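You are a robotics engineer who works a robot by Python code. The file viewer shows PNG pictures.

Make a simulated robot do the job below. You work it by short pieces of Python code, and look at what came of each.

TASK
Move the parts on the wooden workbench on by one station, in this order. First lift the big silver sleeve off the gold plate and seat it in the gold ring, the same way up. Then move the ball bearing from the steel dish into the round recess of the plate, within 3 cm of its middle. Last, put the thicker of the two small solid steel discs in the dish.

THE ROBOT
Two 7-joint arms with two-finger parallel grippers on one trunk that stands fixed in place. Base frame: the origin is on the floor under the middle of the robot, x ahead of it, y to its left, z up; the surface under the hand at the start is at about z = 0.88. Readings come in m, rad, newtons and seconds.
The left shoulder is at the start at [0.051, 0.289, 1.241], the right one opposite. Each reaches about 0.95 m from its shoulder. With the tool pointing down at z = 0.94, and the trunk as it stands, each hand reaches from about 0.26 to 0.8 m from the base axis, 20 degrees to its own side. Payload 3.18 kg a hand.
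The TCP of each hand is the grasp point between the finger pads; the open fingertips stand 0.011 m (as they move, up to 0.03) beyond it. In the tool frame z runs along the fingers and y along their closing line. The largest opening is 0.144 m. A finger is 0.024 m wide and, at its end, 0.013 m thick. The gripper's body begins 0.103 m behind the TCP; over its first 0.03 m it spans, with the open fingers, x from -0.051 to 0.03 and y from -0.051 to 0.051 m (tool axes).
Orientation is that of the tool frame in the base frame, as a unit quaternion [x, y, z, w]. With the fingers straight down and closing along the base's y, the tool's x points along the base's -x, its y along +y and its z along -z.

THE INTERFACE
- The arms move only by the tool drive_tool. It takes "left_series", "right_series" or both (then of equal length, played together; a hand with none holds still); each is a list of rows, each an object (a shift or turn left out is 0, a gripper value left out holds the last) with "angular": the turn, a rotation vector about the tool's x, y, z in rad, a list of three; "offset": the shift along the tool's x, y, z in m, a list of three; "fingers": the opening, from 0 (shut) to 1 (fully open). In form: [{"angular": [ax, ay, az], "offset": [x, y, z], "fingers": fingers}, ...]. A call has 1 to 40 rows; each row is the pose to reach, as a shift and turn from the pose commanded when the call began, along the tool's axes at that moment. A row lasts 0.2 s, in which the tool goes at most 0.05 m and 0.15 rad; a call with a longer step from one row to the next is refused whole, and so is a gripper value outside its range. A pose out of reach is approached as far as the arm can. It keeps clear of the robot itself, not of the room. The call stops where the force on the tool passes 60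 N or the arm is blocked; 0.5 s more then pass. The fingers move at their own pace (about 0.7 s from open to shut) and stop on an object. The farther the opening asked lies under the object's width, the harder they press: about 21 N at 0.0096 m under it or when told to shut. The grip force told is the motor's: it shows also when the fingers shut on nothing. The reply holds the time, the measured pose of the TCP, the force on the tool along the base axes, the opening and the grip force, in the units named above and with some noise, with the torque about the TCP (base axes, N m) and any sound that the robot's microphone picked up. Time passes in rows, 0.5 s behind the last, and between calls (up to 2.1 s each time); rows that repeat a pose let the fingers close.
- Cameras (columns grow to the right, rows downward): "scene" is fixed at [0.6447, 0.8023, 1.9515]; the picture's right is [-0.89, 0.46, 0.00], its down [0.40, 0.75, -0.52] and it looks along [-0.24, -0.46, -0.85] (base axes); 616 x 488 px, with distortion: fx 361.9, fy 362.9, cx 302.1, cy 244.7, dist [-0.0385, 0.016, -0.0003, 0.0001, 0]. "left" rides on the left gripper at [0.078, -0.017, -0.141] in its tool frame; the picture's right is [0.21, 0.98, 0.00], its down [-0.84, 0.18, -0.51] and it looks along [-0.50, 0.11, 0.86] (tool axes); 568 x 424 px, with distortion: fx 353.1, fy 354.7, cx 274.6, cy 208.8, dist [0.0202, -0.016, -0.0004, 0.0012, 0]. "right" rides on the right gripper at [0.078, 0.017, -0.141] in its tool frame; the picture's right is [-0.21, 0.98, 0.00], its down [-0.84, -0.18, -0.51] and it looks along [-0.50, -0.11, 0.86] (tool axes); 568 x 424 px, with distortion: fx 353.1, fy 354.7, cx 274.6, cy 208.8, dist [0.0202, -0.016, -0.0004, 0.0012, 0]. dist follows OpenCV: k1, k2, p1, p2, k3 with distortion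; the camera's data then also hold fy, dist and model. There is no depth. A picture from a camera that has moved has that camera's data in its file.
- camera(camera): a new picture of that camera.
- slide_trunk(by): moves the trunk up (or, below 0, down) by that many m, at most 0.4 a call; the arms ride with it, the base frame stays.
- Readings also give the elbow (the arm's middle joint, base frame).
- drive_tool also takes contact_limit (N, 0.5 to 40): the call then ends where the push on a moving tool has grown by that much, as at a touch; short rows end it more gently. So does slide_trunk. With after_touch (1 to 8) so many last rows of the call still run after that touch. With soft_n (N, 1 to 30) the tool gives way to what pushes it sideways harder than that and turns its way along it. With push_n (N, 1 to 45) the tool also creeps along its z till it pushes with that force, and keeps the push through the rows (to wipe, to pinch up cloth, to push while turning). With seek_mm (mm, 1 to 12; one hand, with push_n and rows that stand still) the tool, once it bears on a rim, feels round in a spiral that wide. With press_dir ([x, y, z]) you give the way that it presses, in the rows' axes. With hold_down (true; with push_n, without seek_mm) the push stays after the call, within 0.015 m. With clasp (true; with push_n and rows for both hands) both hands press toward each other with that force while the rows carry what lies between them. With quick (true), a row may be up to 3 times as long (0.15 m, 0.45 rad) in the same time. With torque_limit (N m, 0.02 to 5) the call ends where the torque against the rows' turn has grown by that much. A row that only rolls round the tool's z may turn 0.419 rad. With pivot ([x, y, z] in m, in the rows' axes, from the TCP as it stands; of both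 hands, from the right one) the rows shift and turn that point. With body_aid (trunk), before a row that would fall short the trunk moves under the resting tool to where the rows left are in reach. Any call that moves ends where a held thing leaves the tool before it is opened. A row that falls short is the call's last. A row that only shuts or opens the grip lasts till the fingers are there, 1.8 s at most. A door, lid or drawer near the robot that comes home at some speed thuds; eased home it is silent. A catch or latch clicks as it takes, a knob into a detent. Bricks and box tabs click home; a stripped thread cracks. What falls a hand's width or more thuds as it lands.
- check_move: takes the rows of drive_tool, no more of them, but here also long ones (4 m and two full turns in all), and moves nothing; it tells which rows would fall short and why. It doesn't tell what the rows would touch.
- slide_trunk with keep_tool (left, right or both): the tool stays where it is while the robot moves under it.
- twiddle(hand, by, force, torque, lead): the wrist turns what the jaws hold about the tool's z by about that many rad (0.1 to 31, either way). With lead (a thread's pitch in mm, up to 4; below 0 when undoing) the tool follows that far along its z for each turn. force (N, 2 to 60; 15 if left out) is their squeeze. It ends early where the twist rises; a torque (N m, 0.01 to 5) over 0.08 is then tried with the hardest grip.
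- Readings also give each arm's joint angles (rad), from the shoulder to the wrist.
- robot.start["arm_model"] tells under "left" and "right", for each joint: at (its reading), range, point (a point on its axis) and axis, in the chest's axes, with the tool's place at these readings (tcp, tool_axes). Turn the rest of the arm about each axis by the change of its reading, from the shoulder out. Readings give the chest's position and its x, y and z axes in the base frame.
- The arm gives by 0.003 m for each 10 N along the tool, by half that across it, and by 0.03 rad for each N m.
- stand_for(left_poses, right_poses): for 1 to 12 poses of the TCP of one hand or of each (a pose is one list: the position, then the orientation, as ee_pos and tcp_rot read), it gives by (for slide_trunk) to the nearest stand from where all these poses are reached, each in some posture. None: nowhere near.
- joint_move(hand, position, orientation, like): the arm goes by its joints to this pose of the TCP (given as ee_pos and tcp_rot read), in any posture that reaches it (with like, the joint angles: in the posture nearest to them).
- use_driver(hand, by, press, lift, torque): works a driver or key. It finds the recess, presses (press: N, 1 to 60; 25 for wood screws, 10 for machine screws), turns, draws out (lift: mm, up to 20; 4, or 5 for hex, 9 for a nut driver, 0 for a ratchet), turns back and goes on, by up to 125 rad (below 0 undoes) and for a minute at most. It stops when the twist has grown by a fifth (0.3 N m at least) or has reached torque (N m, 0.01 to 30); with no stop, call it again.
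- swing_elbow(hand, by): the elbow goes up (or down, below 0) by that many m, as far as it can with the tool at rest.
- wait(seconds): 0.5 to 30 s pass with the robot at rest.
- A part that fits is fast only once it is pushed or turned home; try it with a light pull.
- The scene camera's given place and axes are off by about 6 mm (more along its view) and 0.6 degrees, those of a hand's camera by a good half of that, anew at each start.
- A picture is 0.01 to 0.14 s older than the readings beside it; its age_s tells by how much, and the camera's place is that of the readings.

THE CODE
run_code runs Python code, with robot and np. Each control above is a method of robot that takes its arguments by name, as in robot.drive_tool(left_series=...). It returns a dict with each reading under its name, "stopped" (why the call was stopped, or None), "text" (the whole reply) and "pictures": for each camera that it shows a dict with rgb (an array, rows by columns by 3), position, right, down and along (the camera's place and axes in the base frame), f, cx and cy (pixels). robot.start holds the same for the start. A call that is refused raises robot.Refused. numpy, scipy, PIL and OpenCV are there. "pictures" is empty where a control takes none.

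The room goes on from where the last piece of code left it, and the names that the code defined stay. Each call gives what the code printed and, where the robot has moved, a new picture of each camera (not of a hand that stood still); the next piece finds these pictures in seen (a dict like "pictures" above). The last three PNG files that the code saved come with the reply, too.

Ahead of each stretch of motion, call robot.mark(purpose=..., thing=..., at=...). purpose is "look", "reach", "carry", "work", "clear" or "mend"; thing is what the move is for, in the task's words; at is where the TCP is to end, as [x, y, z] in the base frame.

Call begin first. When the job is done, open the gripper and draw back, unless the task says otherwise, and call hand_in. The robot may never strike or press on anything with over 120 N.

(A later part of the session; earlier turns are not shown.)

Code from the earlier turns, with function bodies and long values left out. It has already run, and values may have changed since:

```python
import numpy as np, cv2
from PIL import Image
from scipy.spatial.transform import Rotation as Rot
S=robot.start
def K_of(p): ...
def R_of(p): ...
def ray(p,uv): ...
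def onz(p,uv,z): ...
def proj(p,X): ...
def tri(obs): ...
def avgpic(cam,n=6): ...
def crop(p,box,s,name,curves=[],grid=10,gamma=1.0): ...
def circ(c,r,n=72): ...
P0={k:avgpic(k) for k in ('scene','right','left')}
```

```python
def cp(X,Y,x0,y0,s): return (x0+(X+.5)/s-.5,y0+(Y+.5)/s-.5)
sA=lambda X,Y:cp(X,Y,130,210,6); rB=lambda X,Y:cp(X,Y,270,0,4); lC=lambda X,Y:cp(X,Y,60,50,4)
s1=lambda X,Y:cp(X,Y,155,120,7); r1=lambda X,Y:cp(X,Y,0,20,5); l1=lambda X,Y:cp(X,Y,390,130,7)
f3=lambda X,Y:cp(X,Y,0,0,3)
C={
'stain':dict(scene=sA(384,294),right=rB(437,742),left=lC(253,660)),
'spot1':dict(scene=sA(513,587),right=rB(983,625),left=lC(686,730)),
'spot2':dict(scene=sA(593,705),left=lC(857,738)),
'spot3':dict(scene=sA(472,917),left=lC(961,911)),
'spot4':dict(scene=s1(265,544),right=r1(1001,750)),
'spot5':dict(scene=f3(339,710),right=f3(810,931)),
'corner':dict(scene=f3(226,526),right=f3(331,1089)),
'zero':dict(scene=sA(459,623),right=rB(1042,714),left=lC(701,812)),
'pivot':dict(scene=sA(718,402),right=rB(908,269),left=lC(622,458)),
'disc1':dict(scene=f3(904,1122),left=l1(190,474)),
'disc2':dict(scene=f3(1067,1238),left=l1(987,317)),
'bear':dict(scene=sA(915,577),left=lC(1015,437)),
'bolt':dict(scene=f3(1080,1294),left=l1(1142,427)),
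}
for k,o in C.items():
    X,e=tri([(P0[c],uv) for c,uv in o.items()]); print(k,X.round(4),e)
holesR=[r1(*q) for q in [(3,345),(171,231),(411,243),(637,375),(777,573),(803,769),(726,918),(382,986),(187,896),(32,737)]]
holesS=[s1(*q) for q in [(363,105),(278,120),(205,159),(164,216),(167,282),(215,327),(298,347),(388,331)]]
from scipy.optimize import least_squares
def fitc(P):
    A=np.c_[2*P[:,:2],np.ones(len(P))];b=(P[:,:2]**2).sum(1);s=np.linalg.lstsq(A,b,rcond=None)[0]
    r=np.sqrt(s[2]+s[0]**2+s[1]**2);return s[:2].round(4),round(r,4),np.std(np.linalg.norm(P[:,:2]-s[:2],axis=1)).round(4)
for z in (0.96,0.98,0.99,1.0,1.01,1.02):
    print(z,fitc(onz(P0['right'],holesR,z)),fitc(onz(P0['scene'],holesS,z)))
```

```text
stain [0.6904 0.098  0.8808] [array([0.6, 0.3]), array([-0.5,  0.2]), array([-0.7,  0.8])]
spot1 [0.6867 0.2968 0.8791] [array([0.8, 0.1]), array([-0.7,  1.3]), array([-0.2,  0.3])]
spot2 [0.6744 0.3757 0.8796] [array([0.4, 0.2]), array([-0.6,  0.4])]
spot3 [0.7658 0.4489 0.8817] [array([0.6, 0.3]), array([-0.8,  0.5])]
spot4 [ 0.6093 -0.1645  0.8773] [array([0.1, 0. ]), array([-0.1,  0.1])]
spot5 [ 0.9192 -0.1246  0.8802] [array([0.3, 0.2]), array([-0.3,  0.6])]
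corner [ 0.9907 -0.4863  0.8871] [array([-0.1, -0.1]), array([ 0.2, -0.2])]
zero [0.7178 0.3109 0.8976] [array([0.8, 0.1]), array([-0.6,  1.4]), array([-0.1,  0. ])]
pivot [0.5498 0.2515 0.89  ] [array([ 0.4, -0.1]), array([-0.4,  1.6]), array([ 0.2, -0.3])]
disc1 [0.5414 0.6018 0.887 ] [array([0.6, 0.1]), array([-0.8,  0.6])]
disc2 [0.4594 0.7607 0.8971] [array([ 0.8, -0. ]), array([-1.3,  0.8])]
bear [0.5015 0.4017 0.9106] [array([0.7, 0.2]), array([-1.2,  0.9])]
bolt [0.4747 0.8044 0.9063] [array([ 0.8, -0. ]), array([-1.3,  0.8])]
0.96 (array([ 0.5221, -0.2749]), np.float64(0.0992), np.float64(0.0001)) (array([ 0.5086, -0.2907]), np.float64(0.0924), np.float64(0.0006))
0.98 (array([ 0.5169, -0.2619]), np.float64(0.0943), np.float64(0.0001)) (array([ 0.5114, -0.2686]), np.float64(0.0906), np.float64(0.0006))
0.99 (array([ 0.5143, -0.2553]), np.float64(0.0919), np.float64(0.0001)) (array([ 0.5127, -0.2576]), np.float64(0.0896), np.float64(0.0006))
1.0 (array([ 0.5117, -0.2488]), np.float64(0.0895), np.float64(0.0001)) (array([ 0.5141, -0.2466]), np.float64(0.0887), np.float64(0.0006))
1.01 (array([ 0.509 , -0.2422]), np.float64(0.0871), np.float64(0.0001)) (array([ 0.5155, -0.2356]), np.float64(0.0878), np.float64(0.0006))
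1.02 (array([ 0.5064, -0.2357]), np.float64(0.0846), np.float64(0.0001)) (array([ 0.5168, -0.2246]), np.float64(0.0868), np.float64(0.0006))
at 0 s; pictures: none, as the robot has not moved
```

```python
from scipy.ndimage import map_coordinates, gaussian_filter
def edgepts(p,c,r,arcs=[(0,360)],w=2.5,step=4,thr=4):
    im=p['rgb'].astype(float)
    out=[]
    for a0,a1 in arcs:
        for a in np.radians(np.arange(a0,a1,step)):
            X=np.array([c[0]+r*np.cos(a),c[1]+r*np.sin(a),c[2]])
            X2=np.array([c[0]+r*np.cos(a+.01),c[1]+r*np.sin(a+.01),c[2]])
            u,u2=proj(p,[X,X2]); t=(u2-u)/np.linalg.norm(u2-u); n=np.array([t[1],-t[0]])
            if not(4<u[0]<im.shape[1]-5 and 4<u[1]<im.shape[0]-5): continue
            ss=np.arange(-w,w+.01,.1)
            prof=np.mean([np.stack([map_coordinates(im[...,k],[u[1]+ss*n[1]+q*t[1],u[0]+ss*n[0]+q*t[0]],order=1) for k in range(3)],1) for q in (-1,0,1)],0)
            g=np.linalg.norm(gaussian_filter(prof,(5,0),order=(1,0),mode='nearest'),axis=1)*10
            i=g.argmax()
            if g[i]>thr and 2<i<len(ss)-3: out.append(u+ss[i]*n)
    return np.array(out)
def rfit(p,uv,z):
    P=onz(p,uv,z)
    for it in range(4):
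        c,r,s=fitc(P); e=np.abs(np.linalg.norm(P[:,:2]-c,axis=1)-r); P=P[e<=max(2*s,2e-4)]
    return c,r,s,len(P)
R=P0['right'];L=P0['left'];Sc=P0['scene']
ringO=[rB(*q) for q in [(76,740),(130,600),(250,497),(380,468),(520,510),(608,610),(600,790),(480,915),(320,964),(150,905)]]
ringI=[rB(*q) for q in [(138,750),(180,640),(270,568),(380,543),(490,580),(556,700),(520,810),(430,888),(320,913),(190,866)]]
ringOs=[sA(*q) for q in [(207,245),(250,140),(330,82),(420,68),(520,110),(562,190),(530,285),(450,350),(360,371),(250,335)]]
ringIs=[sA(*q) for q in [(253,240),(290,155),(350,112),(410,102),(480,128),(517,195),(490,265),(430,314),(360,330),(285,305)]]
for z in (0.895,0.9,0.905,0.91):
    print(z,'O',fitc(onz(R,ringO,z)),fitc(onz(Sc,ringOs,z)))
    print(z,'I',fitc(onz(R,ringI,z)),fitc(onz(Sc,ringIs,z)))
ringIb=[rB(*q) for q in [(150,795),(200,850),(260,877),(320,883),(400,865),(470,818),(520,750),(535,680),(525,620)]]
print('inner bottom',fitc(onz(R,ringIb,0.88)))
topI=[r1(*q) for q in [(6,520),(40,380),(130,290),(270,255),(420,280),(560,355),(680,470),(760,620),(778,730),(750,860),(680,925),(440,966),(300,925),(150,810),(40,660)]]
topO=[r1(*q) for q in [(70,238),(250,185),(420,205),(580,282),(700,385),(790,520),(835,680),(820,840),(740,945),(440,1015),(250,960),(100,850)]]
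print('topI',fitc(onz(R,topI,0.995)),'topO',fitc(onz(R,topO,0.995)))
ledgeO=[r1(*q) for q in [(280,265),(205,350),(178,470),(205,610),(290,735),(420,820),(560,850),(680,835),(760,785)]]
ledgeI=[r1(*q) for q in [(450,330),(350,360),(287,480),(310,600),(400,705),(500,755),(600,765),(700,720),(745,620)]]
botI=[r1(*q) for q in [(410,340),(365,410),(357,480),(390,580),(470,660),(560,703),(630,708),(720,685)]]
rec=[r1(*q) for q in [(450,335),(400,390),(382,460),(405,555),(470,630),(550,680),(630,692),(730,660)]]
plate=[r1(*q) for q in [(285,152),(380,102),(500,86),(640,112),(780,190),(900,320),(965,480),(965,610),(920,720),(860,792)]]
for nm,pts,zs in (('ledgeO',ledgeO,(0.92,0.93,0.935,0.94)),('ledgeI',ledgeI,(0.92,0.93,0.935,0.94)),('botI',botI,(0.885,0.89,0.895,0.9)),('rec',rec,(0.885,0.89,0.895)),('plate',plate,(0.88,0.885))):
    for z in zs: print(nm,z,fitc(onz(R,pts,z)))
```

```text
0.895 O (array([0.6746, 0.0624]), np.float64(0.1011), np.float64(0.0008)) (array([0.6738, 0.0544]), np.float64(0.1012), np.float64(0.0009))
0.895 I (array([0.6752, 0.062 ]), np.float64(0.0767), np.float64(0.0004)) (array([0.6736, 0.0541]), np.float64(0.0753), np.float64(0.0011))
0.9 O (array([0.6718, 0.0616]), np.float64(0.1), np.float64(0.0008)) (array([0.6737, 0.0579]), np.float64(0.1007), np.float64(0.0009))
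0.9 I (array([0.6725, 0.0613]), np.float64(0.0759), np.float64(0.0004)) (array([0.6735, 0.0576]), np.float64(0.075), np.float64(0.0011))
0.905 O (array([0.6691, 0.0609]), np.float64(0.099), np.float64(0.0008)) (array([0.6735, 0.0615]), np.float64(0.1002), np.float64(0.0009))
0.905 I (array([0.6697, 0.0606]), np.float64(0.0751), np.float64(0.0004)) (array([0.6733, 0.0612]), np.float64(0.0746), np.float64(0.0011))
0.91 O (array([0.6664, 0.0601]), np.float64(0.0979), np.float64(0.0008)) (array([0.6734, 0.065 ]), np.float64(0.0997), np.float64(0.0009))
0.91 I (array([0.667 , 0.0598]), np.float64(0.0742), np.float64(0.0004)) (array([0.6732, 0.0647]), np.float64(0.0743), np.float64(0.0011))
inner bottom (array([0.67  , 0.0602]), np.float64(0.0763), np.float64(0.0003))
topI (array([ 0.5129, -0.2496]), np.float64(0.0826), np.float64(0.0013)) topO (array([ 0.513 , -0.2509]), np.float64(0.0975), np.float64(0.0008))
ledgeO 0.92 (array([ 0.5176, -0.2621]), np.float64(0.0823), np.float64(0.001))
ledgeO 0.93 (array([ 0.5153, -0.2564]), np.float64(0.0804), np.float64(0.001))
ledgeO 0.935 (array([ 0.5142, -0.2536]), np.float64(0.0795), np.float64(0.001))
ledgeO 0.94 (array([ 0.513 , -0.2508]), np.float64(0.0786), np.float64(0.0009))
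ledgeI 0.92 (array([ 0.5155, -0.2569]), np.float64(0.0582), np.float64(0.0003))
ledgeI 0.93 (array([ 0.5132, -0.2513]), np.float64(0.0569), np.float64(0.0003))
ledgeI 0.935 (array([ 0.5121, -0.2485]), np.float64(0.0563), np.float64(0.0003))
ledgeI 0.94 (array([ 0.511 , -0.2458]), np.float64(0.0556), np.float64(0.0003))
botI 0.885 (array([ 0.5149, -0.2563]), np.float64(0.0574), np.float64(0.0006))
botI 0.89 (array([ 0.5138, -0.2538]), np.float64(0.0568), np.float64(0.0006))
botI 0.895 (array([ 0.5128, -0.2512]), np.float64(0.0562), np.float64(0.0006))
botI 0.9 (array([ 0.5118, -0.2486]), np.float64(0.0556), np.float64(0.0006))
rec 0.885 (array([ 0.5141, -0.2527]), np.float64(0.0533), np.float64(0.0004))
rec 0.89 (array([ 0.513 , -0.2501]), np.float64(0.0528), np.float64(0.0004))
rec 0.895 (array([ 0.512 , -0.2476]), np.float64(0.0522), np.float64(0.0004))
plate 0.88 (array([ 0.5142, -0.2535]), np.float64(0.1065), np.float64(0.0005))
plate 0.885 (array([ 0.5132, -0.251 ]), np.float64(0.1055), np.float64(0.0005))
at 0 s; pictures: none, as the robot has not moved
```

```python
R0=Rot.from_quat([0,1,0,0])
def ori(yaw=0,lean=0,side=0):
    # yaw about base z (deg); lean>0: fingers point forward (wrist drawn back toward the camera side)
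    return Rot.from_euler('z',yaw,degrees=True)*Rot.from_euler('y',-lean,degrees=True)*Rot.from_euler('x',side,degrees=True)*R0
cmd={h:[np.array(S[h+'_ee_pos'],float),Rot.from_quat(S[h+'_tcp_rot']),1.0] for h in ('left','right')}
def torows(h,poses):
    p0,r0,_=cmd[h]; rows=[]
    for p,r,f in poses:
        d=dict(offset=[float(v) for v in r0.inv().apply(np.array(p)-p0)],angular=[float(v) for v in (r0.inv()*r).as_rotvec()])
        if f is not None: d['fingers']=float(np.clip(f,0,1))
        rows.append(d)
    return rows
def chk(**kw):
    r=robot.check_move(**{h+'_series':torows(h,v) for h,v in kw.items()}); print(r['text']); return r
def pair(c,psi,rad=0.089):
    u=np.array([-np.sin(np.radians(psi)),np.cos(np.radians(psi)),0]); c=np.array(c,float)
    return (c+rad*u,ori(psi),None),(c-rad*u,ori(psi),None)
hp=onz(R,holesR,0.995); print(np.degrees(np.arctan2(hp[:,1]+0.252,hp[:,0]-0.513)).round(1))
for ps0,ps1 in ((0,0),(0,-10),(-8,-8),(15,0)):
    W=[pair(c,ps) for c,ps in (([0.513,-0.251,1.06],ps0),([0.513,-0.251,0.975],ps0),([0.513,-0.251,1.04],ps0),([0.672,0.061,1.04],ps1),([0.672,0.061,0.955],ps1))]
    print(ps0,ps1); chk(left=[w[0] for w in W],right=[w[1] for w in W])
```

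```text
[-149.6 -179.8  150.3  120.4   90.3   60.4   30.4  -29.8  -59.8  -89.6]
0 0
left hand would fall short: row 1, 2, 3, 4, 5 (row 1: joint 2 at its end (1 is at the shoulder); short by 0.348 m and 0.017 rad; another posture of the arm reaches the last pose; with body_aid the robot looks for a place from which the rows are in reach)
0 -10
left hand would fall short: row 1, 2, 3, 4, 5 (row 1: joint 2 at its end (1 is at the shoulder); short by 0.348 m and 0.017 rad; another posture of the arm reaches the last pose; with body_aid the robot looks for a place from which the rows are in reach)
-8 -8
left hand would fall short: row 1, 2, 3, 4, 5 (row 1: joint 2 at its end (1 is at the shoulder); short by 0.353 m and 0.105 rad; another posture of the arm reaches the last pose; with body_aid the robot looks for a place from which the rows are in reach)
15 0
left hand would fall short: row 1, 2, 3, 4, 5 (row 1: joint 2 at its end (1 is at the shoulder); short by 0.346 m and 0.157 rad; another posture of the arm reaches the last pose; with body_aid the robot looks for a place from which the rows are in reach)
right hand would fall short: row 1, 2, 3 (row 1: joint 7 at its end (1 is at the shoulder); short by 0.047 m and 0.035 rad; another posture of the arm reaches the last pose; with body_aid the robot looks for a place from which the rows are in reach)
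at 0 s; pictures: scene
```

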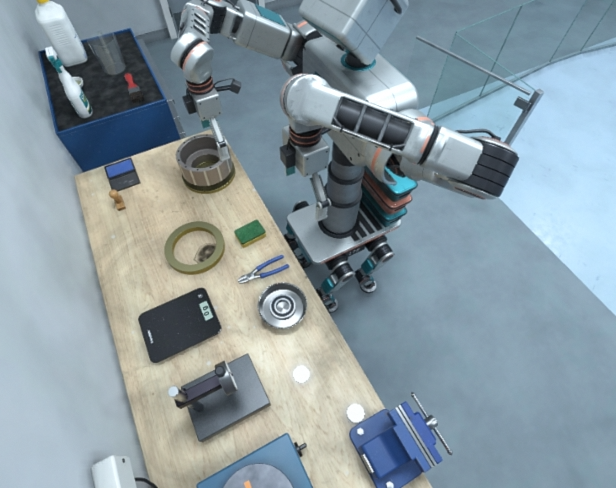

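```python
AM=S['arm_model']
chestP=np.array(S['chest position']); chestR=np.array(S['chest axes']).T
def fk(h,q,cP=None,cR=None,full=False):
    m=AM[h]; cP=chestP if cP is None else cP; cR=chestR if cR is None else cR
    Rm=np.eye(3); t=np.zeros(3); pts=[];axs=[]
    for i in range(7):
        a=np.array(m['axis'][i]); a=a/np.linalg.norm(a); p=np.array(m['point'][i])
        pts.append(cP+cR@(Rm@p+t)); axs.append(cR@Rm@a)
        Ri=Rot.from_rotvec(a*(q[i]-m['at'][i])).as_matrix()
        t=t+Rm@(p-Ri@p); Rm=Rm@Ri
    P=cP+cR@(Rm@np.array(m['tcp'])+t); Q=Rot.from_matrix(cR@Rm@np.array(m['tool_axes']).T)
    return (P,Q,np.array(pts),np.array(axs)) if full else (P,Q)
def ik(h,p,r,q0,it=100,margin=0.0):
    rg=np.array(AM[h]['range']); q=np.array(q0,float)
    for k in range(it):
        P,Q,pts,axs=fk(h,q,full=True)
        e=np.r_[np.array(p)-P,0.3*(r*Q.inv()).as_rotvec()]
        if np.linalg.norm(e)<1e-4: break
        J=np.r_[np.cross(axs,P-pts).T,0.3*axs.T]
        dq=J.T@np.linalg.solve(J@J.T+1e-4*np.eye(6),e)
        dq*=min(1,0.3/np.abs(dq).max())
        q=np.clip(q+dq,rg[:,0]+margin,rg[:,1]-margin)
    return q,np.linalg.norm(e)
for h in ('left','right'): print(fk(h,S[h+'_joint angles'])[0])
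rng=np.random.default_rng(0)
def sols(h,p,r,n=60):
    rg=np.array(AM[h]['range']); out=[]
    for i in range(n):
        q,e=ik(h,p,r,rng.uniform(rg[:,0],rg[:,1]),60)
        if e<2e-4: out.append((np.minimum(q-rg[:,0],rg[:,1]-q).min(),q))
    out.sort(key=lambda a:-a[0]); return out
np.set_printoptions(precision=3,suppress=True,linewidth=160)
for p in ([0.513,-0.162,1.06],[0.5,0.4,0.92],[0.46,0.76,0.91]):
    print(p)
    for m,q in sols('left',p,ori(0))[:12]: print(round(m,2),q,fk('left',q,full=True)[2][3])
def pl(p,r): return [float(v) for v in list(p)+list(r.as_quat())]
print(robot.stand_for(left_poses=[pl([0.513,-0.251,0.92],ori(0))])['text'])
print(robot.stand_for(left_poses=[pl([0.513,-0.162,0.975],ori(0)),pl([0.46,0.76,0.91],ori(0))])['text'])
print(robot.stand_for(right_poses=[pl([0.50,0.40,0.92],ori(0))])['text'])
```

```text
[0.38079041 0.31471671 1.28819986]
[ 0.49437892 -0.02671204  1.22681371]
[0.513, -0.162, 1.06]
0.1 [ 1.714 -0.301 -1.553  0.969 -2.104  1.991 -2.524] [0.385 0.15  1.288]
0.1 [ 1.753 -0.302 -1.617  0.969 -2.     1.933 -2.501] [0.383 0.149 1.3  ]
0.1 [ 1.694 -0.302 -1.521  0.968  2.33  -2.021  1.95 ] [0.386 0.149 1.283]
0.1 [ 1.664 -0.304 -1.474  0.969 -2.237  2.066 -2.561] [0.387 0.149 1.274]
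0.09 [ 1.819 -0.308 -1.724  0.969 -1.83   1.84  -2.472] [0.379 0.148 1.318]
0.09 [ 1.619 -0.309 -1.4    0.969 -2.363  2.138 -2.603] [0.387 0.147 1.261]
0.08 [ 1.577 -0.318 -1.332  0.969 -2.486  2.208 -2.65 ] [0.387 0.145 1.249]
0.08 [ 1.547 -0.326 -1.282  0.969 -2.578  2.26  -2.688] [0.386 0.143 1.241]
0.07 [ 1.52  -0.334 -1.238  0.969 -2.663  2.308 -2.726] [0.385 0.14  1.233]
0.04 [ 2.001 -0.362 -2.026  0.968  2.742 -1.613  1.636] [0.357 0.132 1.365]
0.04 [ 2.006 -0.364 -2.033  0.969  2.749 -1.607  1.631] [0.356 0.132 1.366]
0.01 [ 1.396 -0.388 -1.025  0.969  2.086 -2.558  2.238] [0.375 0.125 1.199]
[0.5, 0.4, 0.92]
0.63 [ 1.71   1.102 -1.938  1.862  2.023 -1.571  1.215] [0.241 0.599 1.255]
0.42 [ 0.694  0.911 -0.585  1.862  2.079 -2.441  1.561] [0.221 0.565 1.075]
0.36 [ 0.667  0.884 -0.537  1.862  2.098 -2.505  1.594] [0.221 0.559 1.066]
0.32 [ 0.652  0.868 -0.511  1.863  2.111 -2.542  1.613] [0.221 0.555 1.06 ]
0.27 [ 0.634  0.845 -0.476  1.862  2.132 -2.597  1.644] [0.222 0.55  1.053]
0.24 [ 0.627  0.836 -0.462  1.862  2.141 -2.62   1.657] [0.222 0.548 1.051]
0.22 [ 1.98   1.021 -2.301  1.862 -1.853  1.362 -2.784] [0.252 0.586 1.304]
0.19 [ 0.614  0.818 -0.435  1.862  2.163 -2.67   1.687] [0.222 0.544 1.045]
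0.19 [-0.965  2.262  0.531  1.862  2.13  -1.127  1.009] [0.267 0.558 1.357]
0.12 [ 2.077  0.966 -2.446  1.862 -1.757  1.261 -2.761] [0.258 0.575 1.328]
0.08 [-0.838  2.488  0.24   1.862 -1.269  0.836 -2.79 ] [0.289 0.503 1.414]
0.06 [ 1.408  1.126 -1.555  1.862 -2.223  1.762 -2.945] [0.233 0.603 1.211]
[0.46, 0.76, 0.91]
0.88 [ 0.793  1.312 -0.747  1.096  1.977 -1.869  0.303] [0.147 0.634 1.177]
0.82 [ 1.028  1.354 -1.095  1.096  2.046 -1.767  0.266] [0.148 0.637 1.198]
0.74 [ 1.209  0.342  1.341  1.096 -0.373 -2.116 -0.637] [0.364 0.438 1.128]
0.73 [ 1.261  0.332  1.411  1.095 -0.503 -2.041 -0.702] [0.37  0.435 1.143]
0.73 [1.313 0.326 1.48  1.096 1.226 1.967 1.093] [0.375 0.433 1.157]
0.73 [ 1.345  0.324  1.522  1.095 -0.702 -1.922 -0.792] [0.377 0.433 1.166]
0.71 [ 1.183  0.348  1.307  1.096 -0.308 -2.153 -0.603] [0.36  0.44  1.122]
0.6 [ 1.107  0.371  1.205  1.096 -0.106 -2.262 -0.489] [0.349 0.447 1.103]
0.59 [ 1.103  0.372  1.199  1.095 -0.094 -2.268 -0.483] [0.348 0.447 1.102]
0.58 [ 0.888  1.334 -0.894  1.096 -2.278  1.822  2.283] [0.147 0.636 1.187]
0.52 [ 0.801  1.315 -0.76   1.096 -2.347  1.864  2.258] [0.147 0.634 1.178]
0.46 [ 1.774  0.423  2.101  1.095 -1.674 -1.342 -0.982] [0.368 0.462 1.289]
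by: None
by: None
by: None
at 0 s; pictures: scene
```

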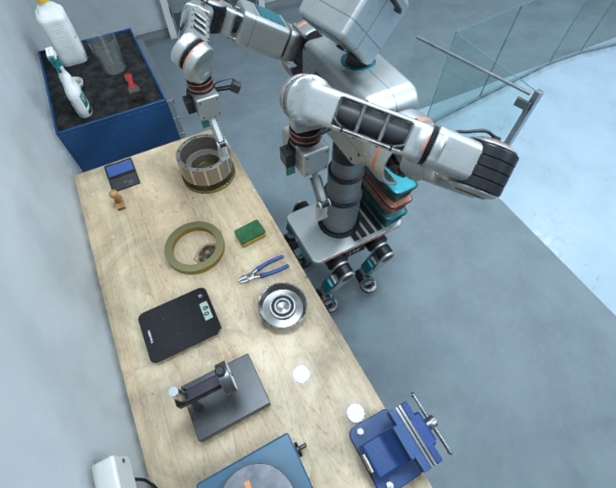

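```python
import time
def sf(h,*poses):
    return robot.stand_for(**{h+'_poses':[pl(p,r) for p,r in poses]}).get('by')
t=time.time()
print('disc',sf('left',([0.46,0.76,0.91],ori(0))))
for y in (0.1,0,-0.05,-0.1,-0.162):
    print('left y',y,[sf('left',([0.513,y,0.975],ori(yw))) for yw in (0,-45)])
print(time.time()-t)
for lean in (10,20,30,40,50):
    print('left plate lean',lean,[sf('left',([0.513,-0.245,0.92],ori(yw,lean))) for yw in (-50,-70,-90,-110,-140)])
for lean in (20,30,40,50):
    print('right dish lean',lean,[sf('right',([0.50,0.40,0.92],ori(yw,lean))) for yw in (50,70,90,110)])
print(time.time()-t)
```

```text
disc -0.2
left y 0.1 [-0.1, -0.1]
left y 0 [-0.2, -0.2]
left y -0.05 [-0.2, -0.2]
left y -0.1 [-0.2, -0.2]
left y -0.162 [None, None]
0.5095827579498291
left plate lean 10 [None, None, None, None, None]
left plate lean 20 [-0.1, None, None, None, None]
left plate lean 30 [-0.2, 0.0, 0.0, -0.3, None]
left plate lean 40 [None, -0.1, -0.3, -0.3, None]
left plate lean 50 [None, 0.0, -0.3, -0.3, None]
right dish lean 20 [None, None, None, None]
right dish lean 30 [None, None, None, None]
right dish lean 40 [None, None, None, None]
right dish lean 50 [None, None, None, None]
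2.416710615158081
at 0 s; pictures: scene
```

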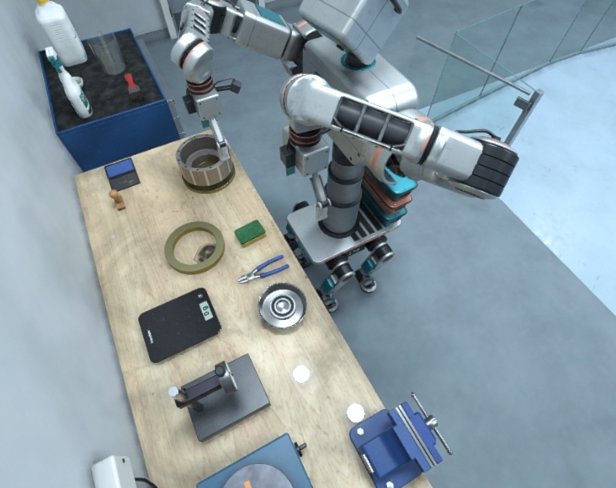

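```python
print(robot.stand_for(left_poses=[pl([0.46,0.76,0.91],ori(0))]))
print('disc mirrored',sf('right',([0.46,-0.76,0.91],ori(0))))
for y in (-0.1,0,0.05,0.1,0.162):
    print('right y',y,[sf('right',([0.513,y,0.975],ori(yw))) for yw in (0,45)])
    chk(right=[([0.513,y,0.975],ori(0),None)])
chk(right=[([0.46,-0.76,0.91],ori(-50),None)])
print('left direct:')
chk(left=[([0.46,0.76,0.91],ori(0),None)])
chk(left=[([0.46,0.76,0.91],ori(50),None)])
chk(left=[([0.5,0.4,0.92],ori(0),None)])
chk(left=[([0.5,0.4,0.92],ori(20),None)])
print(sf('left',([0.5,0.4,0.92],ori(0))),sf('right',([0.513,-0.34,0.975],ori(0))),sf('right',([0.6,0.0,0.955],ori(0))))
```

```text
{'stopped': None, 'text': 'by: -0.2', 'by': -0.2, 'pictures': {}}
disc mirrored -0.2
right y -0.1 [0.0, 0.0]
every row is in reach
right y 0 [0.0, 0.0]
every row is in reach
right y 0.05 [-0.1, -0.1]
every row is in reach
right y 0.1 [-0.2, -0.2]
every row is in reach
right y 0.162 [-0.1, -0.1]
every row is in reach
every row is in reach
left direct:
left hand would fall short: row 1 (row 1: joint 7 at its end (1 is at the shoulder); short by 0.563 m and 0.017 rad; another posture of the arm reaches the last pose; with body_aid the robot looks for a place from which the rows are in reach)
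every row is in reach
every row is in reach
every row is in reach
0.0 0.0 -0.2
at 0 s; pictures: scene
```

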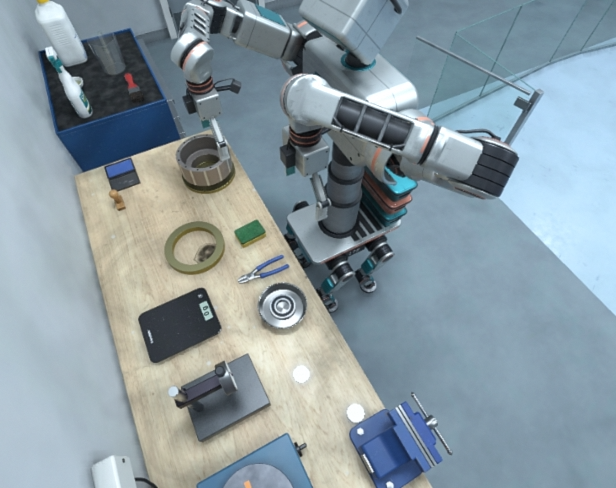

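```python
def mir(p,yaw,lean=0): return ([p[0],-p[1],p[2]],ori(-yaw,lean),None)
seq=[mir([0.513,-0.162,1.06],0),mir([0.513,-0.162,0.975],0),mir([0.513,-0.162,1.03],0),mir([0.688,0.149,1.03],-10),mir([0.688,0.149,0.95],-10),mir([0.688,0.149,1.06],-10)]
chk(right=seq)
for lean in (0,10,15,20,25):
  for y0,y1 in ((-10,-50),(-30,-70),(-30,-90)):
    print(lean,y0,y1,end=' ')
    chk(right=seq+[mir([0.5,0.4,1.05],y0,lean),mir([0.5,0.4,0.91],y0,lean),mir([0.5,0.4,1.02],y0,lean),mir([0.47,0.06,1.04],(y0+y1)/2,lean),mir([0.513,-0.251,0.98],y1,lean),mir([0.513,-0.251,0.915],y1,lean)])
crop(P0['left'],(260,105,370,215),10,'a.png')
crop(P0['scene'],(250,275,315,340),16,'b.png')
crop(P0['scene'],(285,355,460,488),7,'c.png')
```

```text
right hand would fall short: row 4, 5, 6 (row 4: joint 7 at its end (1 is at the shoulder); short by 0.054 m and 0.035 rad; another posture of the arm reaches the last pose; with body_aid the robot looks for a place from which the rows are in reach)
0 -10 -50 right hand would fall short: row 4, 5, 6, 7, 8, 9, 11, 12 (row 4: joint 7 at its end (1 is at the shoulder); short by 0.054 m and 0.035 rad; no clear posture reaches the last pose from here; it does with the tool turned by [0.524, 0.052, 0.0] rad about the base axes; with body_aid the robot looks for a place from which the rows are in reach)
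0 -30 -70 right hand would fall short: row 4, 5, 6, 7, 8, 9, 10, 11, 12 (row 4: joint 7 at its end (1 is at the shoulder); short by 0.054 m and 0.035 rad; no clear posture reaches the last pose from here; it does with the tool turned by [0.489, -0.175, 0.0] rad about the base axes; with body_aid the robot looks for a place from which the rows are in reach)
0 -30 -90 right hand would fall short: row 4, 5, 6, 7, 8, 9, 10, 11, 12 (row 4: joint 7 at its end (1 is at the shoulder); short by 0.054 m and 0.035 rad; no clear posture reaches the last pose from here; it does with the tool turned by [0.367, -0.367, 0.0] rad about the base axes; with body_aid the robot looks for a place from which the rows are in reach)
10 -10 -50 right hand would fall short: row 4, 5, 6, 7, 11, 12 (row 4: joint 7 at its end (1 is at the shoulder); short by 0.054 m and 0.035 rad; no clear posture reaches the last pose from here; it does with the tool turned by [0.262, 0.017, 0.035] rad about the base axes; with body_aid the robot looks for a place from which the rows are in reach)
10 -30 -70 right hand would fall short: row 4, 5, 6, 7, 8, 9, 10, 11, 12 (row 4: joint 7 at its end (1 is at the shoulder); short by 0.054 m and 0.035 rad; no clear posture reaches the last pose from here; it does with the tool turned by [0.244, -0.087, 0.0] rad about the base axes; with body_aid the robot looks for a place from which the rows are in reach)
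10 -30 -90 right hand would fall short: row 4, 5, 6, 7, 8, 9, 10, 11, 12 (row 4: joint 7 at its end (1 is at the shoulder); short by 0.054 m and 0.035 rad; no clear posture reaches the last pose from here; it does with the tool turned by [0.192, -0.175, -0.035] rad about the base axes; with body_aid the robot looks for a place from which the rows are in reach)
15 -10 -50 right hand would fall short: row 4, 5, 6, 7, 11, 12 (row 4: joint 7 at its end (1 is at the shoulder); short by 0.054 m and 0.035 rad; no clear posture reaches the last pose from here; it does with the tool turned by [0.262, 0.017, 0.052] rad about the base axes; with body_aid the robot looks for a place from which the rows are in reach)
15 -30 -70 right hand would fall short: row 4, 5, 6, 7, 8, 9, 10, 11, 12 (row 4: joint 7 at its end (1 is at the shoulder); short by 0.054 m and 0.035 rad; no clear posture reaches the last pose from here; it does with the tool turned by [0.227, 0.105, 0.052] rad about the base axes; with body_aid the robot looks for a place from which the rows are in reach)
15 -30 -90 right hand would fall short: row 4, 5, 6, 7, 8, 9, 10, 11, 12 (row 4: joint 7 at its end (1 is at the shoulder); short by 0.054 m and 0.035 rad; no clear posture reaches the last pose from here; it does with the tool turned by [0.524, 0.0, 0.0] rad about the base axes; with body_aid the robot looks for a place from which the rows are in reach)
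20 -10 -50 right hand would fall short: row 4, 5, 6, 7, 11, 12 (row 4: joint 7 at its end (1 is at the shoulder); short by 0.054 m and 0.035 rad; the last pose is in reach with the trunk moved by -0.05 m; with body_aid the robot looks for a place from which the rows are in reach)
20 -30 -70 right hand would fall short: row 4, 5, 6, 7, 8, 9, 10, 11, 12 (row 4: joint 7 at its end (1 is at the shoulder); short by 0.054 m and 0.035 rad; the last pose is in reach with the trunk moved by -0.05 m; with body_aid the robot looks for a place from which the rows are in reach)
20 -30 -90 right hand would fall short: row 4, 5, 6, 7, 8, 9, 10, 11, 12 (row 4: joint 7 at its end (1 is at the shoulder); short by 0.054 m and 0.035 rad; another posture of the arm reaches the last pose; with body_aid the robot looks for a place from which the rows are in reach)
25 -10 -50 right hand would fall short: row 4, 5, 6, 7, 11 (row 4: joint 7 at its end (1 is at the shoulder); short by 0.054 m and 0.035 rad; another posture of the arm reaches the last pose; with body_aid the robot looks for a place from which the rows are in reach)
25 -30 -70 right hand would fall short: row 4, 5, 6, 7, 8, 9, 10, 11, 12 (row 4: joint 7 at its end (1 is at the shoulder); short by 0.054 m and 0.035 rad; another posture of the arm reaches the last pose; with body_aid the robot looks for a place from which the rows are in reach)
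25 -30 -90 right hand would fall short: row 4, 5, 6, 7, 8, 9, 10, 11, 12 (row 4: joint 7 at its end (1 is at the shoulder); short by 0.054 m and 0.035 rad; the last pose is in reach with the trunk moved by -0.05 m; with body_aid the robot looks for a place from which the rows are in reach)
at 0 s; pictures: scene, a.png, b.png, c.png
```

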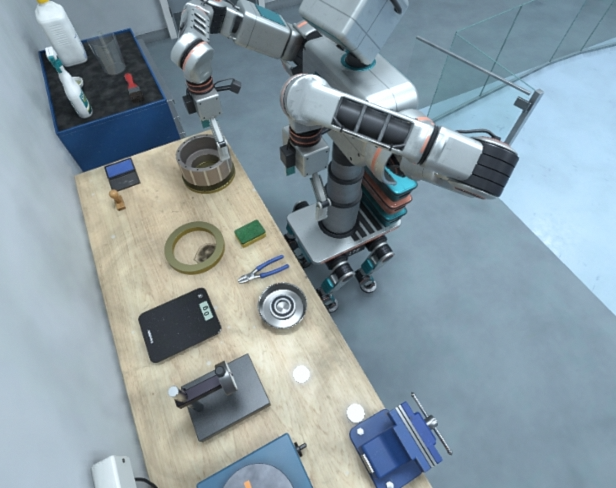

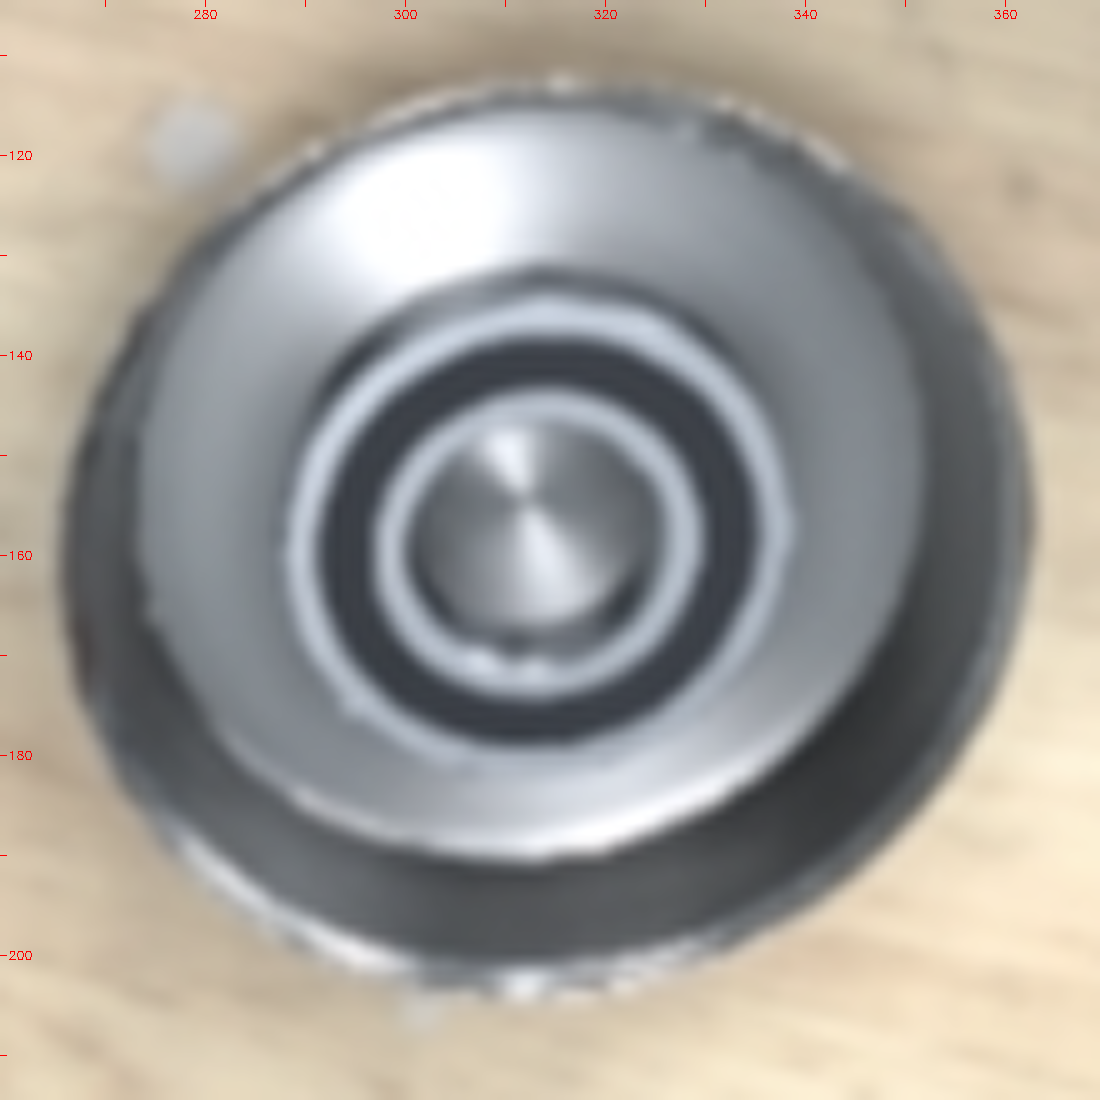

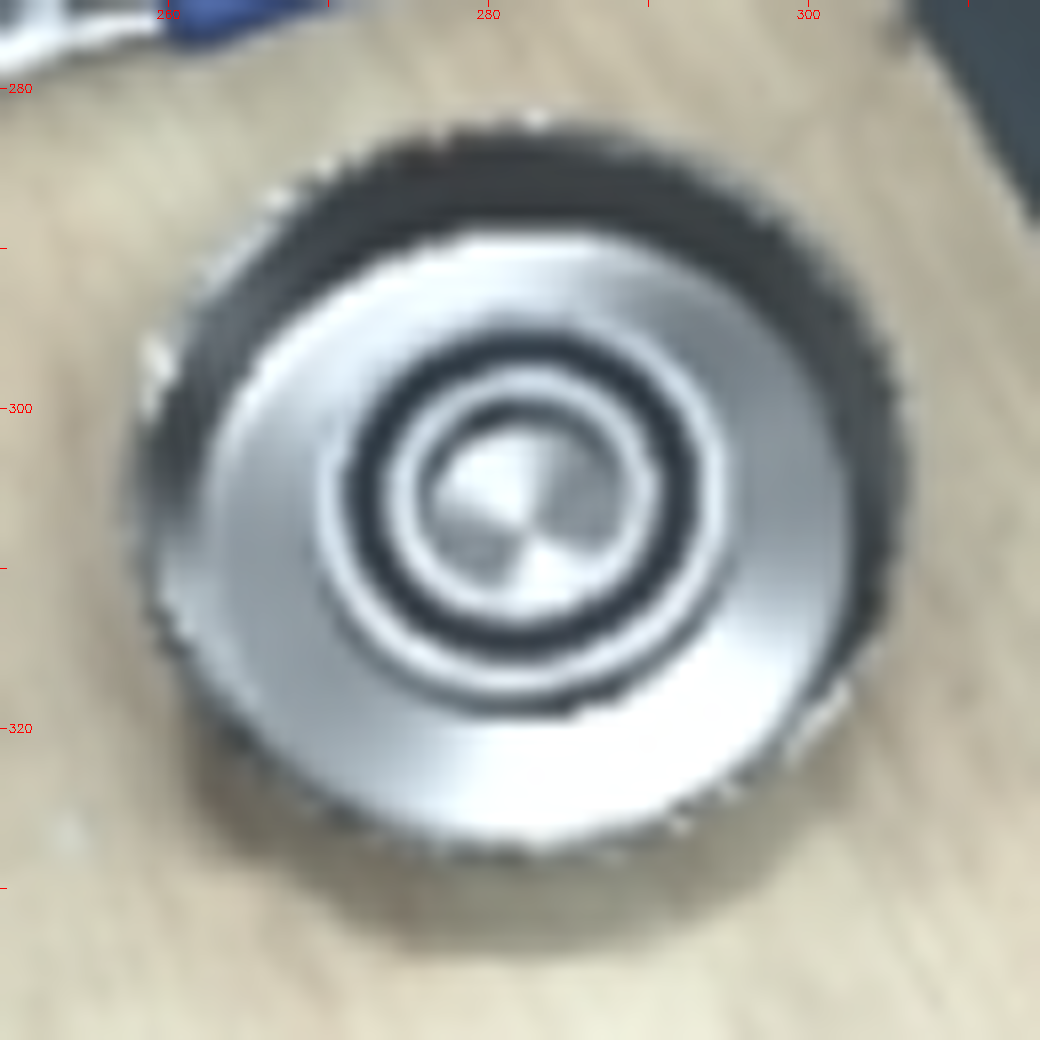

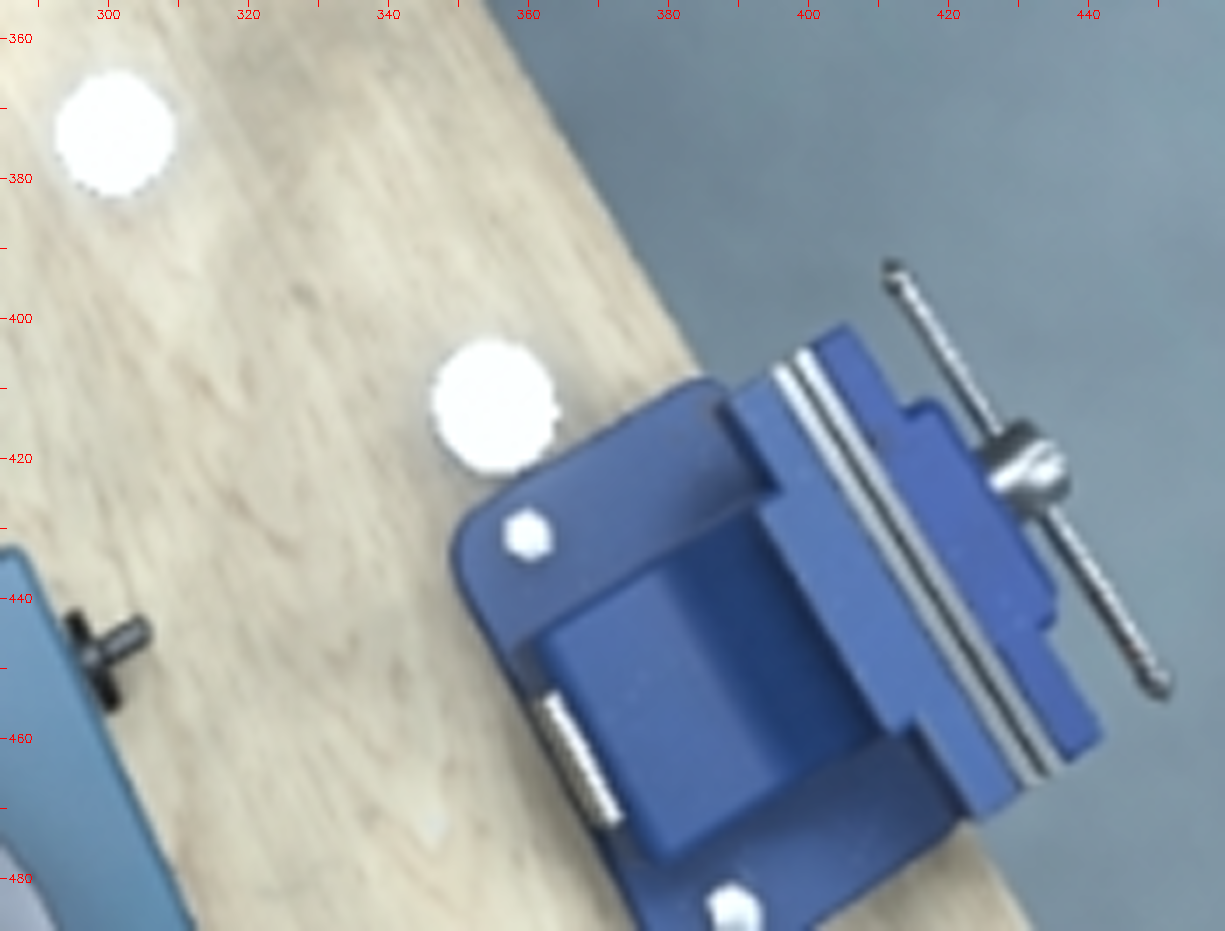

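```python
for ps in (0,5):
    seq=[mir([0.513,-0.162,1.07],0),mir([0.513,-0.162,0.975],0),mir([0.513,-0.162,1.03],0),mir([0.67,0.15,1.03],ps),mir([0.67,0.15,0.95],ps),mir([0.67,0.15,1.06],ps)]
    chk(right=seq)
for lean in (-20,-23,-26):
  for y0,y1 in ((90,90),(100,100)):
    print(lean,y0,y1,end=' ')
    chk(right=seq+[mir([0.5,0.4,1.05],y0,lean),mir([0.5,0.4,0.91],y0,lean),mir([0.5,0.4,1.0],y0,lean),mir([0.47,0.06,1.02],(y0+y1)/2,lean),mir([0.513,-0.24,0.97],y1,lean),mir([0.513,-0.24,0.915],y1,lean),mir([0.5,-0.2,1.02],y1,lean),mir([0.46,0.76,1.02],90,10),mir([0.46,0.76,0.91],90,10)])
qL=np.array(S['left_joint angles'])
for seed in ([1.75,-0.3,-1.6,0.97,-2.0,1.93,-2.5],[1.55,-0.32,-1.28,0.97,-2.58,2.26,-2.69],[1.9,-0.3,-1.85,0.97,-1.65,1.75,-2.45]):
    q1,e=ik('left',[0.513,-0.162,1.08],ori(0),seed); print(q1,e)
    for t in np.linspace(0,1,9):
        P,Q,pts,_=fk('left',qL+(q1-qL)*t,full=True); print(' ',round(t,2),P,Q.apply([0,0,1]),pts[3])
```

```text
every row is in reach
every row is in reach
-20 90 90 right hand would fall short: row 11 (row 11: the arm would meet the robot's body; short by 0.03 m and 0.0 rad; another posture of the arm reaches the last pose; with body_aid the robot looks for a place from which the rows are in reach)
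-20 100 100 right hand would fall short: row 11 (row 11: the arm would meet the robot's body; short by 0.032 m and 0.0 rad; another posture of the arm reaches the last pose; with body_aid the robot looks for a place from which the rows are in reach)
-23 90 90 right hand would fall short: row 11 (row 11: the arm would meet the robot's body; short by 0.022 m and 0.0 rad; another posture of the arm reaches the last pose; with body_aid the robot looks for a place from which the rows are in reach)
-23 100 100 right hand would fall short: row 11 (row 11: the arm would meet the robot's body; short by 0.021 m and 0.0 rad; another posture of the arm reaches the last pose; with body_aid the robot looks for a place from which the rows are in reach)
-26 90 90 right hand would fall short: row 11 (row 11: the arm would meet the robot's body; short by 0.019 m and 0.0 rad; another posture of the arm reaches the last pose; with body_aid the robot looks for a place from which the rows are in reach)
-26 100 100 right hand would fall short: row 11 (row 11: the arm would meet the robot's body; short by 0.021 m and 0.0 rad; another posture of the arm reaches the last pose; with body_aid the robot looks for a place from which the rows are in reach)
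[ 1.787 -0.307 -1.605  0.95  -1.992  1.966 -2.528] 4.646023855083222e-06
  0.0 [0.381 0.315 1.288] [ 0.002 -0.001 -1.   ] [0.149 0.551 1.473]
  0.12 [0.403 0.432 1.287] [ 0.134 -0.28  -0.951] [0.085 0.62  1.388]
  0.25 [0.427 0.499 1.226] [ 0.215 -0.538 -0.815] [0.074 0.651 1.273]
  0.38 [0.477 0.478 1.14 ] [ 0.185 -0.744 -0.642] [0.122 0.638 1.167]
  0.5 [0.541 0.365 1.082] [ 0.029 -0.858 -0.512] [0.214 0.584 1.102]
  0.62 [0.578 0.198 1.068] [-0.195 -0.84  -0.506] [0.315 0.495 1.098]
  0.75 [0.567 0.03  1.076] [-0.36  -0.666 -0.653] [0.391 0.383 1.149]
  0.88 [ 0.53  -0.094  1.079] [-0.317 -0.358 -0.878] [0.415 0.263 1.231]
  1.0 [ 0.513 -0.162  1.08 ] [ 0. -0. -1.] [0.381 0.148 1.311]
[ 1.588 -0.332 -1.274  0.95  -2.564  2.286 -2.71 ] 3.9709307052896415e-06
  0.0 [0.381 0.315 1.288] [ 0.002 -0.001 -1.   ] [0.149 0.551 1.473]
  0.12 [0.406 0.44  1.288] [ 0.146 -0.233 -0.961] [0.088 0.62  1.387]
  0.25 [0.425 0.52  1.222] [ 0.227 -0.452 -0.863] [0.075 0.651 1.272]
  0.38 [0.469 0.514 1.125] [ 0.205 -0.645 -0.736] [0.117 0.638 1.162]
  0.5 [0.533 0.415 1.048] [ 0.071 -0.772 -0.632] [0.2   0.584 1.088]
  0.62 [0.581 0.255 1.021] [-0.135 -0.778 -0.614] [0.298 0.494 1.069]
  0.75 [0.586 0.081 1.033] [-0.3   -0.626 -0.719] [0.376 0.381 1.104]
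  0.88 [ 0.553 -0.064  1.057] [-0.28  -0.338 -0.898] [0.409 0.259 1.176]
  1.0 [ 0.513 -0.162  1.08 ] [ 0. -0. -1.] [0.385 0.141 1.255]
[ 1.924 -0.326 -1.832  0.95  -1.634  1.78  -2.487] 7.15797151730315e-06
  0.0 [0.381 0.315 1.288] [ 0.002 -0.001 -1.   ] [0.149 0.551 1.473]
  0.12 [0.402 0.427 1.286] [ 0.125 -0.313 -0.941] [0.083 0.621 1.387]
  0.25 [0.427 0.485 1.226] [ 0.203 -0.599 -0.775] [0.074 0.651 1.271]
  0.38 [0.482 0.452 1.149] [ 0.16  -0.809 -0.566] [0.129 0.637 1.166]
  0.5 [0.543 0.328 1.103] [-0.017 -0.908 -0.418] [0.226 0.58  1.109]
  0.62 [0.57  0.155 1.097] [-0.256 -0.869 -0.424] [0.329 0.488 1.116]
  0.75 [ 0.546 -0.008  1.101] [-0.417 -0.679 -0.604] [0.4   0.375 1.179]
  0.88 [ 0.51  -0.116  1.088] [-0.35  -0.364 -0.863] [0.413 0.255 1.269]
  1.0 [ 0.513 -0.162  1.08 ] [ 0. -0. -1.] [0.368 0.142 1.348]
at 0 s; pictures: scene
```

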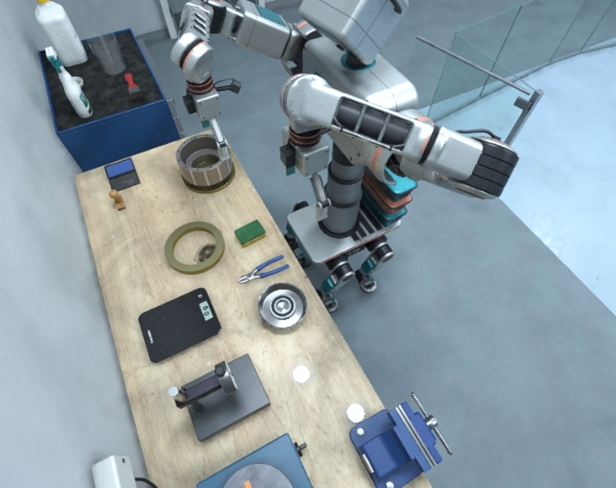

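```python
from scipy.interpolate import BSpline
from scipy.spatial.transform import Slerp
LOG=[]
def show(r):
    if r.get('stopped'): print('STOPPED:',r['stopped'])
    print(r['text'])
def ease(t,a=0.3):
    # trapezoid with smooth ramps
    tt=np.linspace(0,1,501); v=np.minimum(1,np.minimum(tt,1-tt)/a); v=np.sin(v*np.pi/2)
    s=np.r_[0,np.cumsum((v[1:]+v[:-1])/2)]; return np.interp(t,tt,s/s[-1])
def path(h,ctrl,rot=None,f=None,n=None,v=0.04,w=0.12,rspan=(0,1),fspan=(0,1),start=None,a=0.3):
    p0,r0,f0=cmd[h] if start is None else start
    pts=np.array([p0]+[np.array(c,float) for c in ctrl]); k=min(2,len(pts)-1)
    kn=np.r_[np.zeros(k),np.linspace(0,1,len(pts)-k+1),np.ones(k)]
    u=np.linspace(0,1,600); X=BSpline(kn,pts,k)(u)
    s=np.r_[0,np.cumsum(np.linalg.norm(np.diff(X,axis=0),axis=1))]; Ln=s[-1]; s=s/Ln if Ln>1e-9 else u
    r1=r0 if rot is None else rot; rv=(r1*r0.inv()).as_rotvec(); f1=f0 if f is None else f
    def gen(n):
        out=[]
        for e in ease(np.arange(1,n+1)/n,a):
            p=np.array([np.interp(e,s,X[:,i]) for i in range(3)])
            er=np.clip((e-rspan[0])/(rspan[1]-rspan[0]),0,1); 
            if rspan!=(0,1): er=float(ease(er,0.15))
            ef=np.clip((e-fspan[0])/(fspan[1]-fspan[0]),0,1)
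            out.append((p,Rot.from_rotvec(rv*er)*r0,f0+(f1-f0)*ef))
        return out
    if n: return gen(n)
    for n in range(2,200):
        o=gen(n); ps=[p0]+[q[0] for q in o]; rs=[r0]+[q[1] for q in o]
        if max(np.linalg.norm(ps[i+1]-ps[i]) for i in range(n))<=v and max((rs[i+1]*rs[i].inv()).magnitude() for i in range(n))<=w: return o
def go(left=None,right=None,quiet=False,**kw):
    ser={h:v for h,v in (('left',left),('right',right)) if v}
    r=robot.drive_tool(**{h+'_series':torows(h,v) for h,v in ser.items()},**kw)
    for h,v in ser.items():
        f=v[-1][2] if v[-1][2] is not None else cmd[h][2]
        if r.get('stopped'): cmd[h]=[np.array(r[h+'_ee_pos']),Rot.from_quat(r[h+'_tcp_rot']),f]
        else: cmd[h]=[np.array(v[-1][0],float),v[-1][1],f]
    LOG.append(r)
    if not quiet: show(r)
    return r
print('dial',tri([(Sc,f3(700,1135)),(L,f3(1165,1030))]))
pr=path('right',[[0.513,-0.30,1.17],[0.513,-0.340,1.07]],ori(0),0.36,fspan=(0,0.7))
plf=path('left',[cmd['left'][0]],None,0.36,n=len(pr),fspan=(0,0.7))
c=chk(right=pr,left=plf)
if 'every row' in c['text']:
    robot.mark(purpose='reach',thing='big silver sleeve',at=[0.513,-0.340,0.975])
    r=go(right=pr,left=plf)
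```

```text
dial (array([0.709, 0.567, 1.062]), [array([-1. , -0.4]), array([ 1.5, -0.9])])
every row is in reach
time: 3.0
left_ee_pos: [0.3813, 0.3155, 1.287]
left_tcp_rot: [0.0, 1.0, -0.002, -0.001]
left_wrist_force: [-0.9, -0.4, 1.0]
left_torque: [-0.04, 0.01, -0.02]
left_grip_width: 0.0512
left_grasp_force: 0.1
left_joint angles: [-0.323, 2.262, 0.909, 1.95, -1.497, 2.096, -2.995]
left_elbow: [0.1474, 0.5526, 1.4728]
right_ee_pos: [0.512, -0.3407, 1.0704]
right_tcp_rot: [0.0, 1.0, 0.001, 0.001]
right_wrist_force: [0.7, -0.4, 0.6]
right_torque: [0.0, 0.03, -0.02]
right_grip_width: 0.0526
right_grasp_force: 0.1
right_joint angles: [1.93, 0.981, -1.81, 1.859, -1.981, 1.908, -2.902]
right_elbow: [0.2674, -0.5737, 1.3148]
left joints allow a turn about the tool's z of: [0.0, -6.109]
right joints allow a turn about the tool's z of: [6.283, -0.175]
trunk travel left (down, up): [-0.32, 0.05]
chest position: [0.0298, 0.0008, 1.2411]
chest axes: [[1.0, 0.0, -0.0026], [0.0, 1.0, 0.0], [0.0026, 0.0, 1.0]]
at 3 s; pictures: scene, right, left
```

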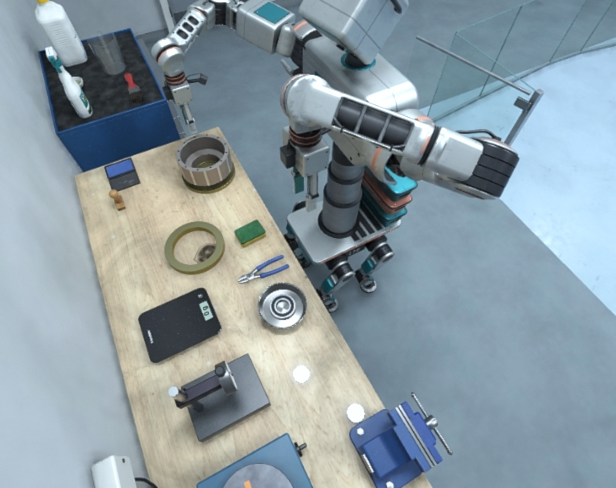

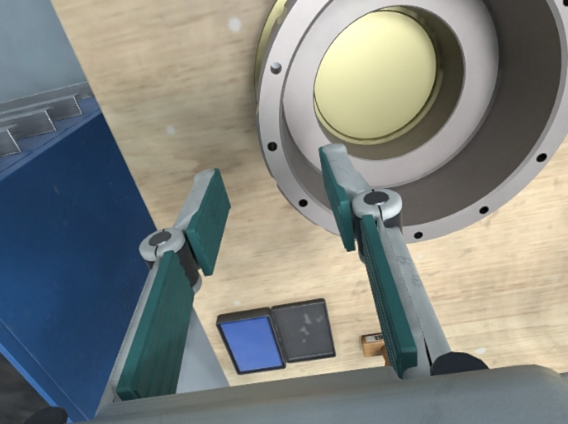

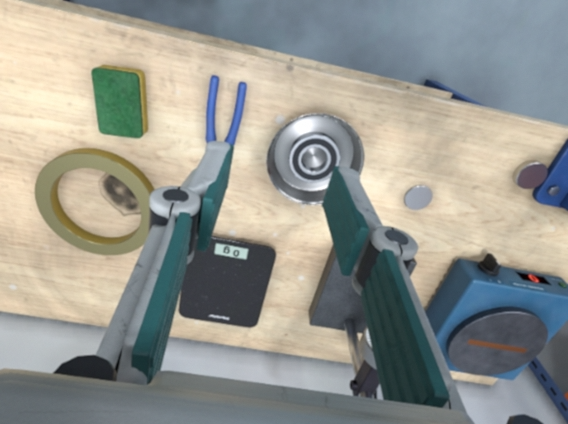

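```python
P1={k:avgpic(k) for k in ('scene','right','left')}
q1,e=ik('left',[0.513,-0.162,1.09],ori(0),[1.80,-0.3,-1.65,0.97,-1.9,1.9,-2.5]); print(q1,e)
robot.mark(purpose='reach',thing='big silver sleeve',at=[0.513,-0.162,0.975])
try:
    r=robot.joint_move(hand='left',position=[0.513,-0.162,1.09],orientation=[0,1,0,0],like=[float(v) for v in q1]); show(r); LOG.append(r)
    cmd['left']=[np.array([0.513,-0.162,1.09]),ori(0),0.36]
except robot.Refused as e: print('refused',e)
```

```text
[ 1.839 -0.312 -1.656  0.939 -1.897  1.934 -2.527] 6.467694155075575e-06
refused it found no way there; nothing moved
at 3 s; pictures: scene
```

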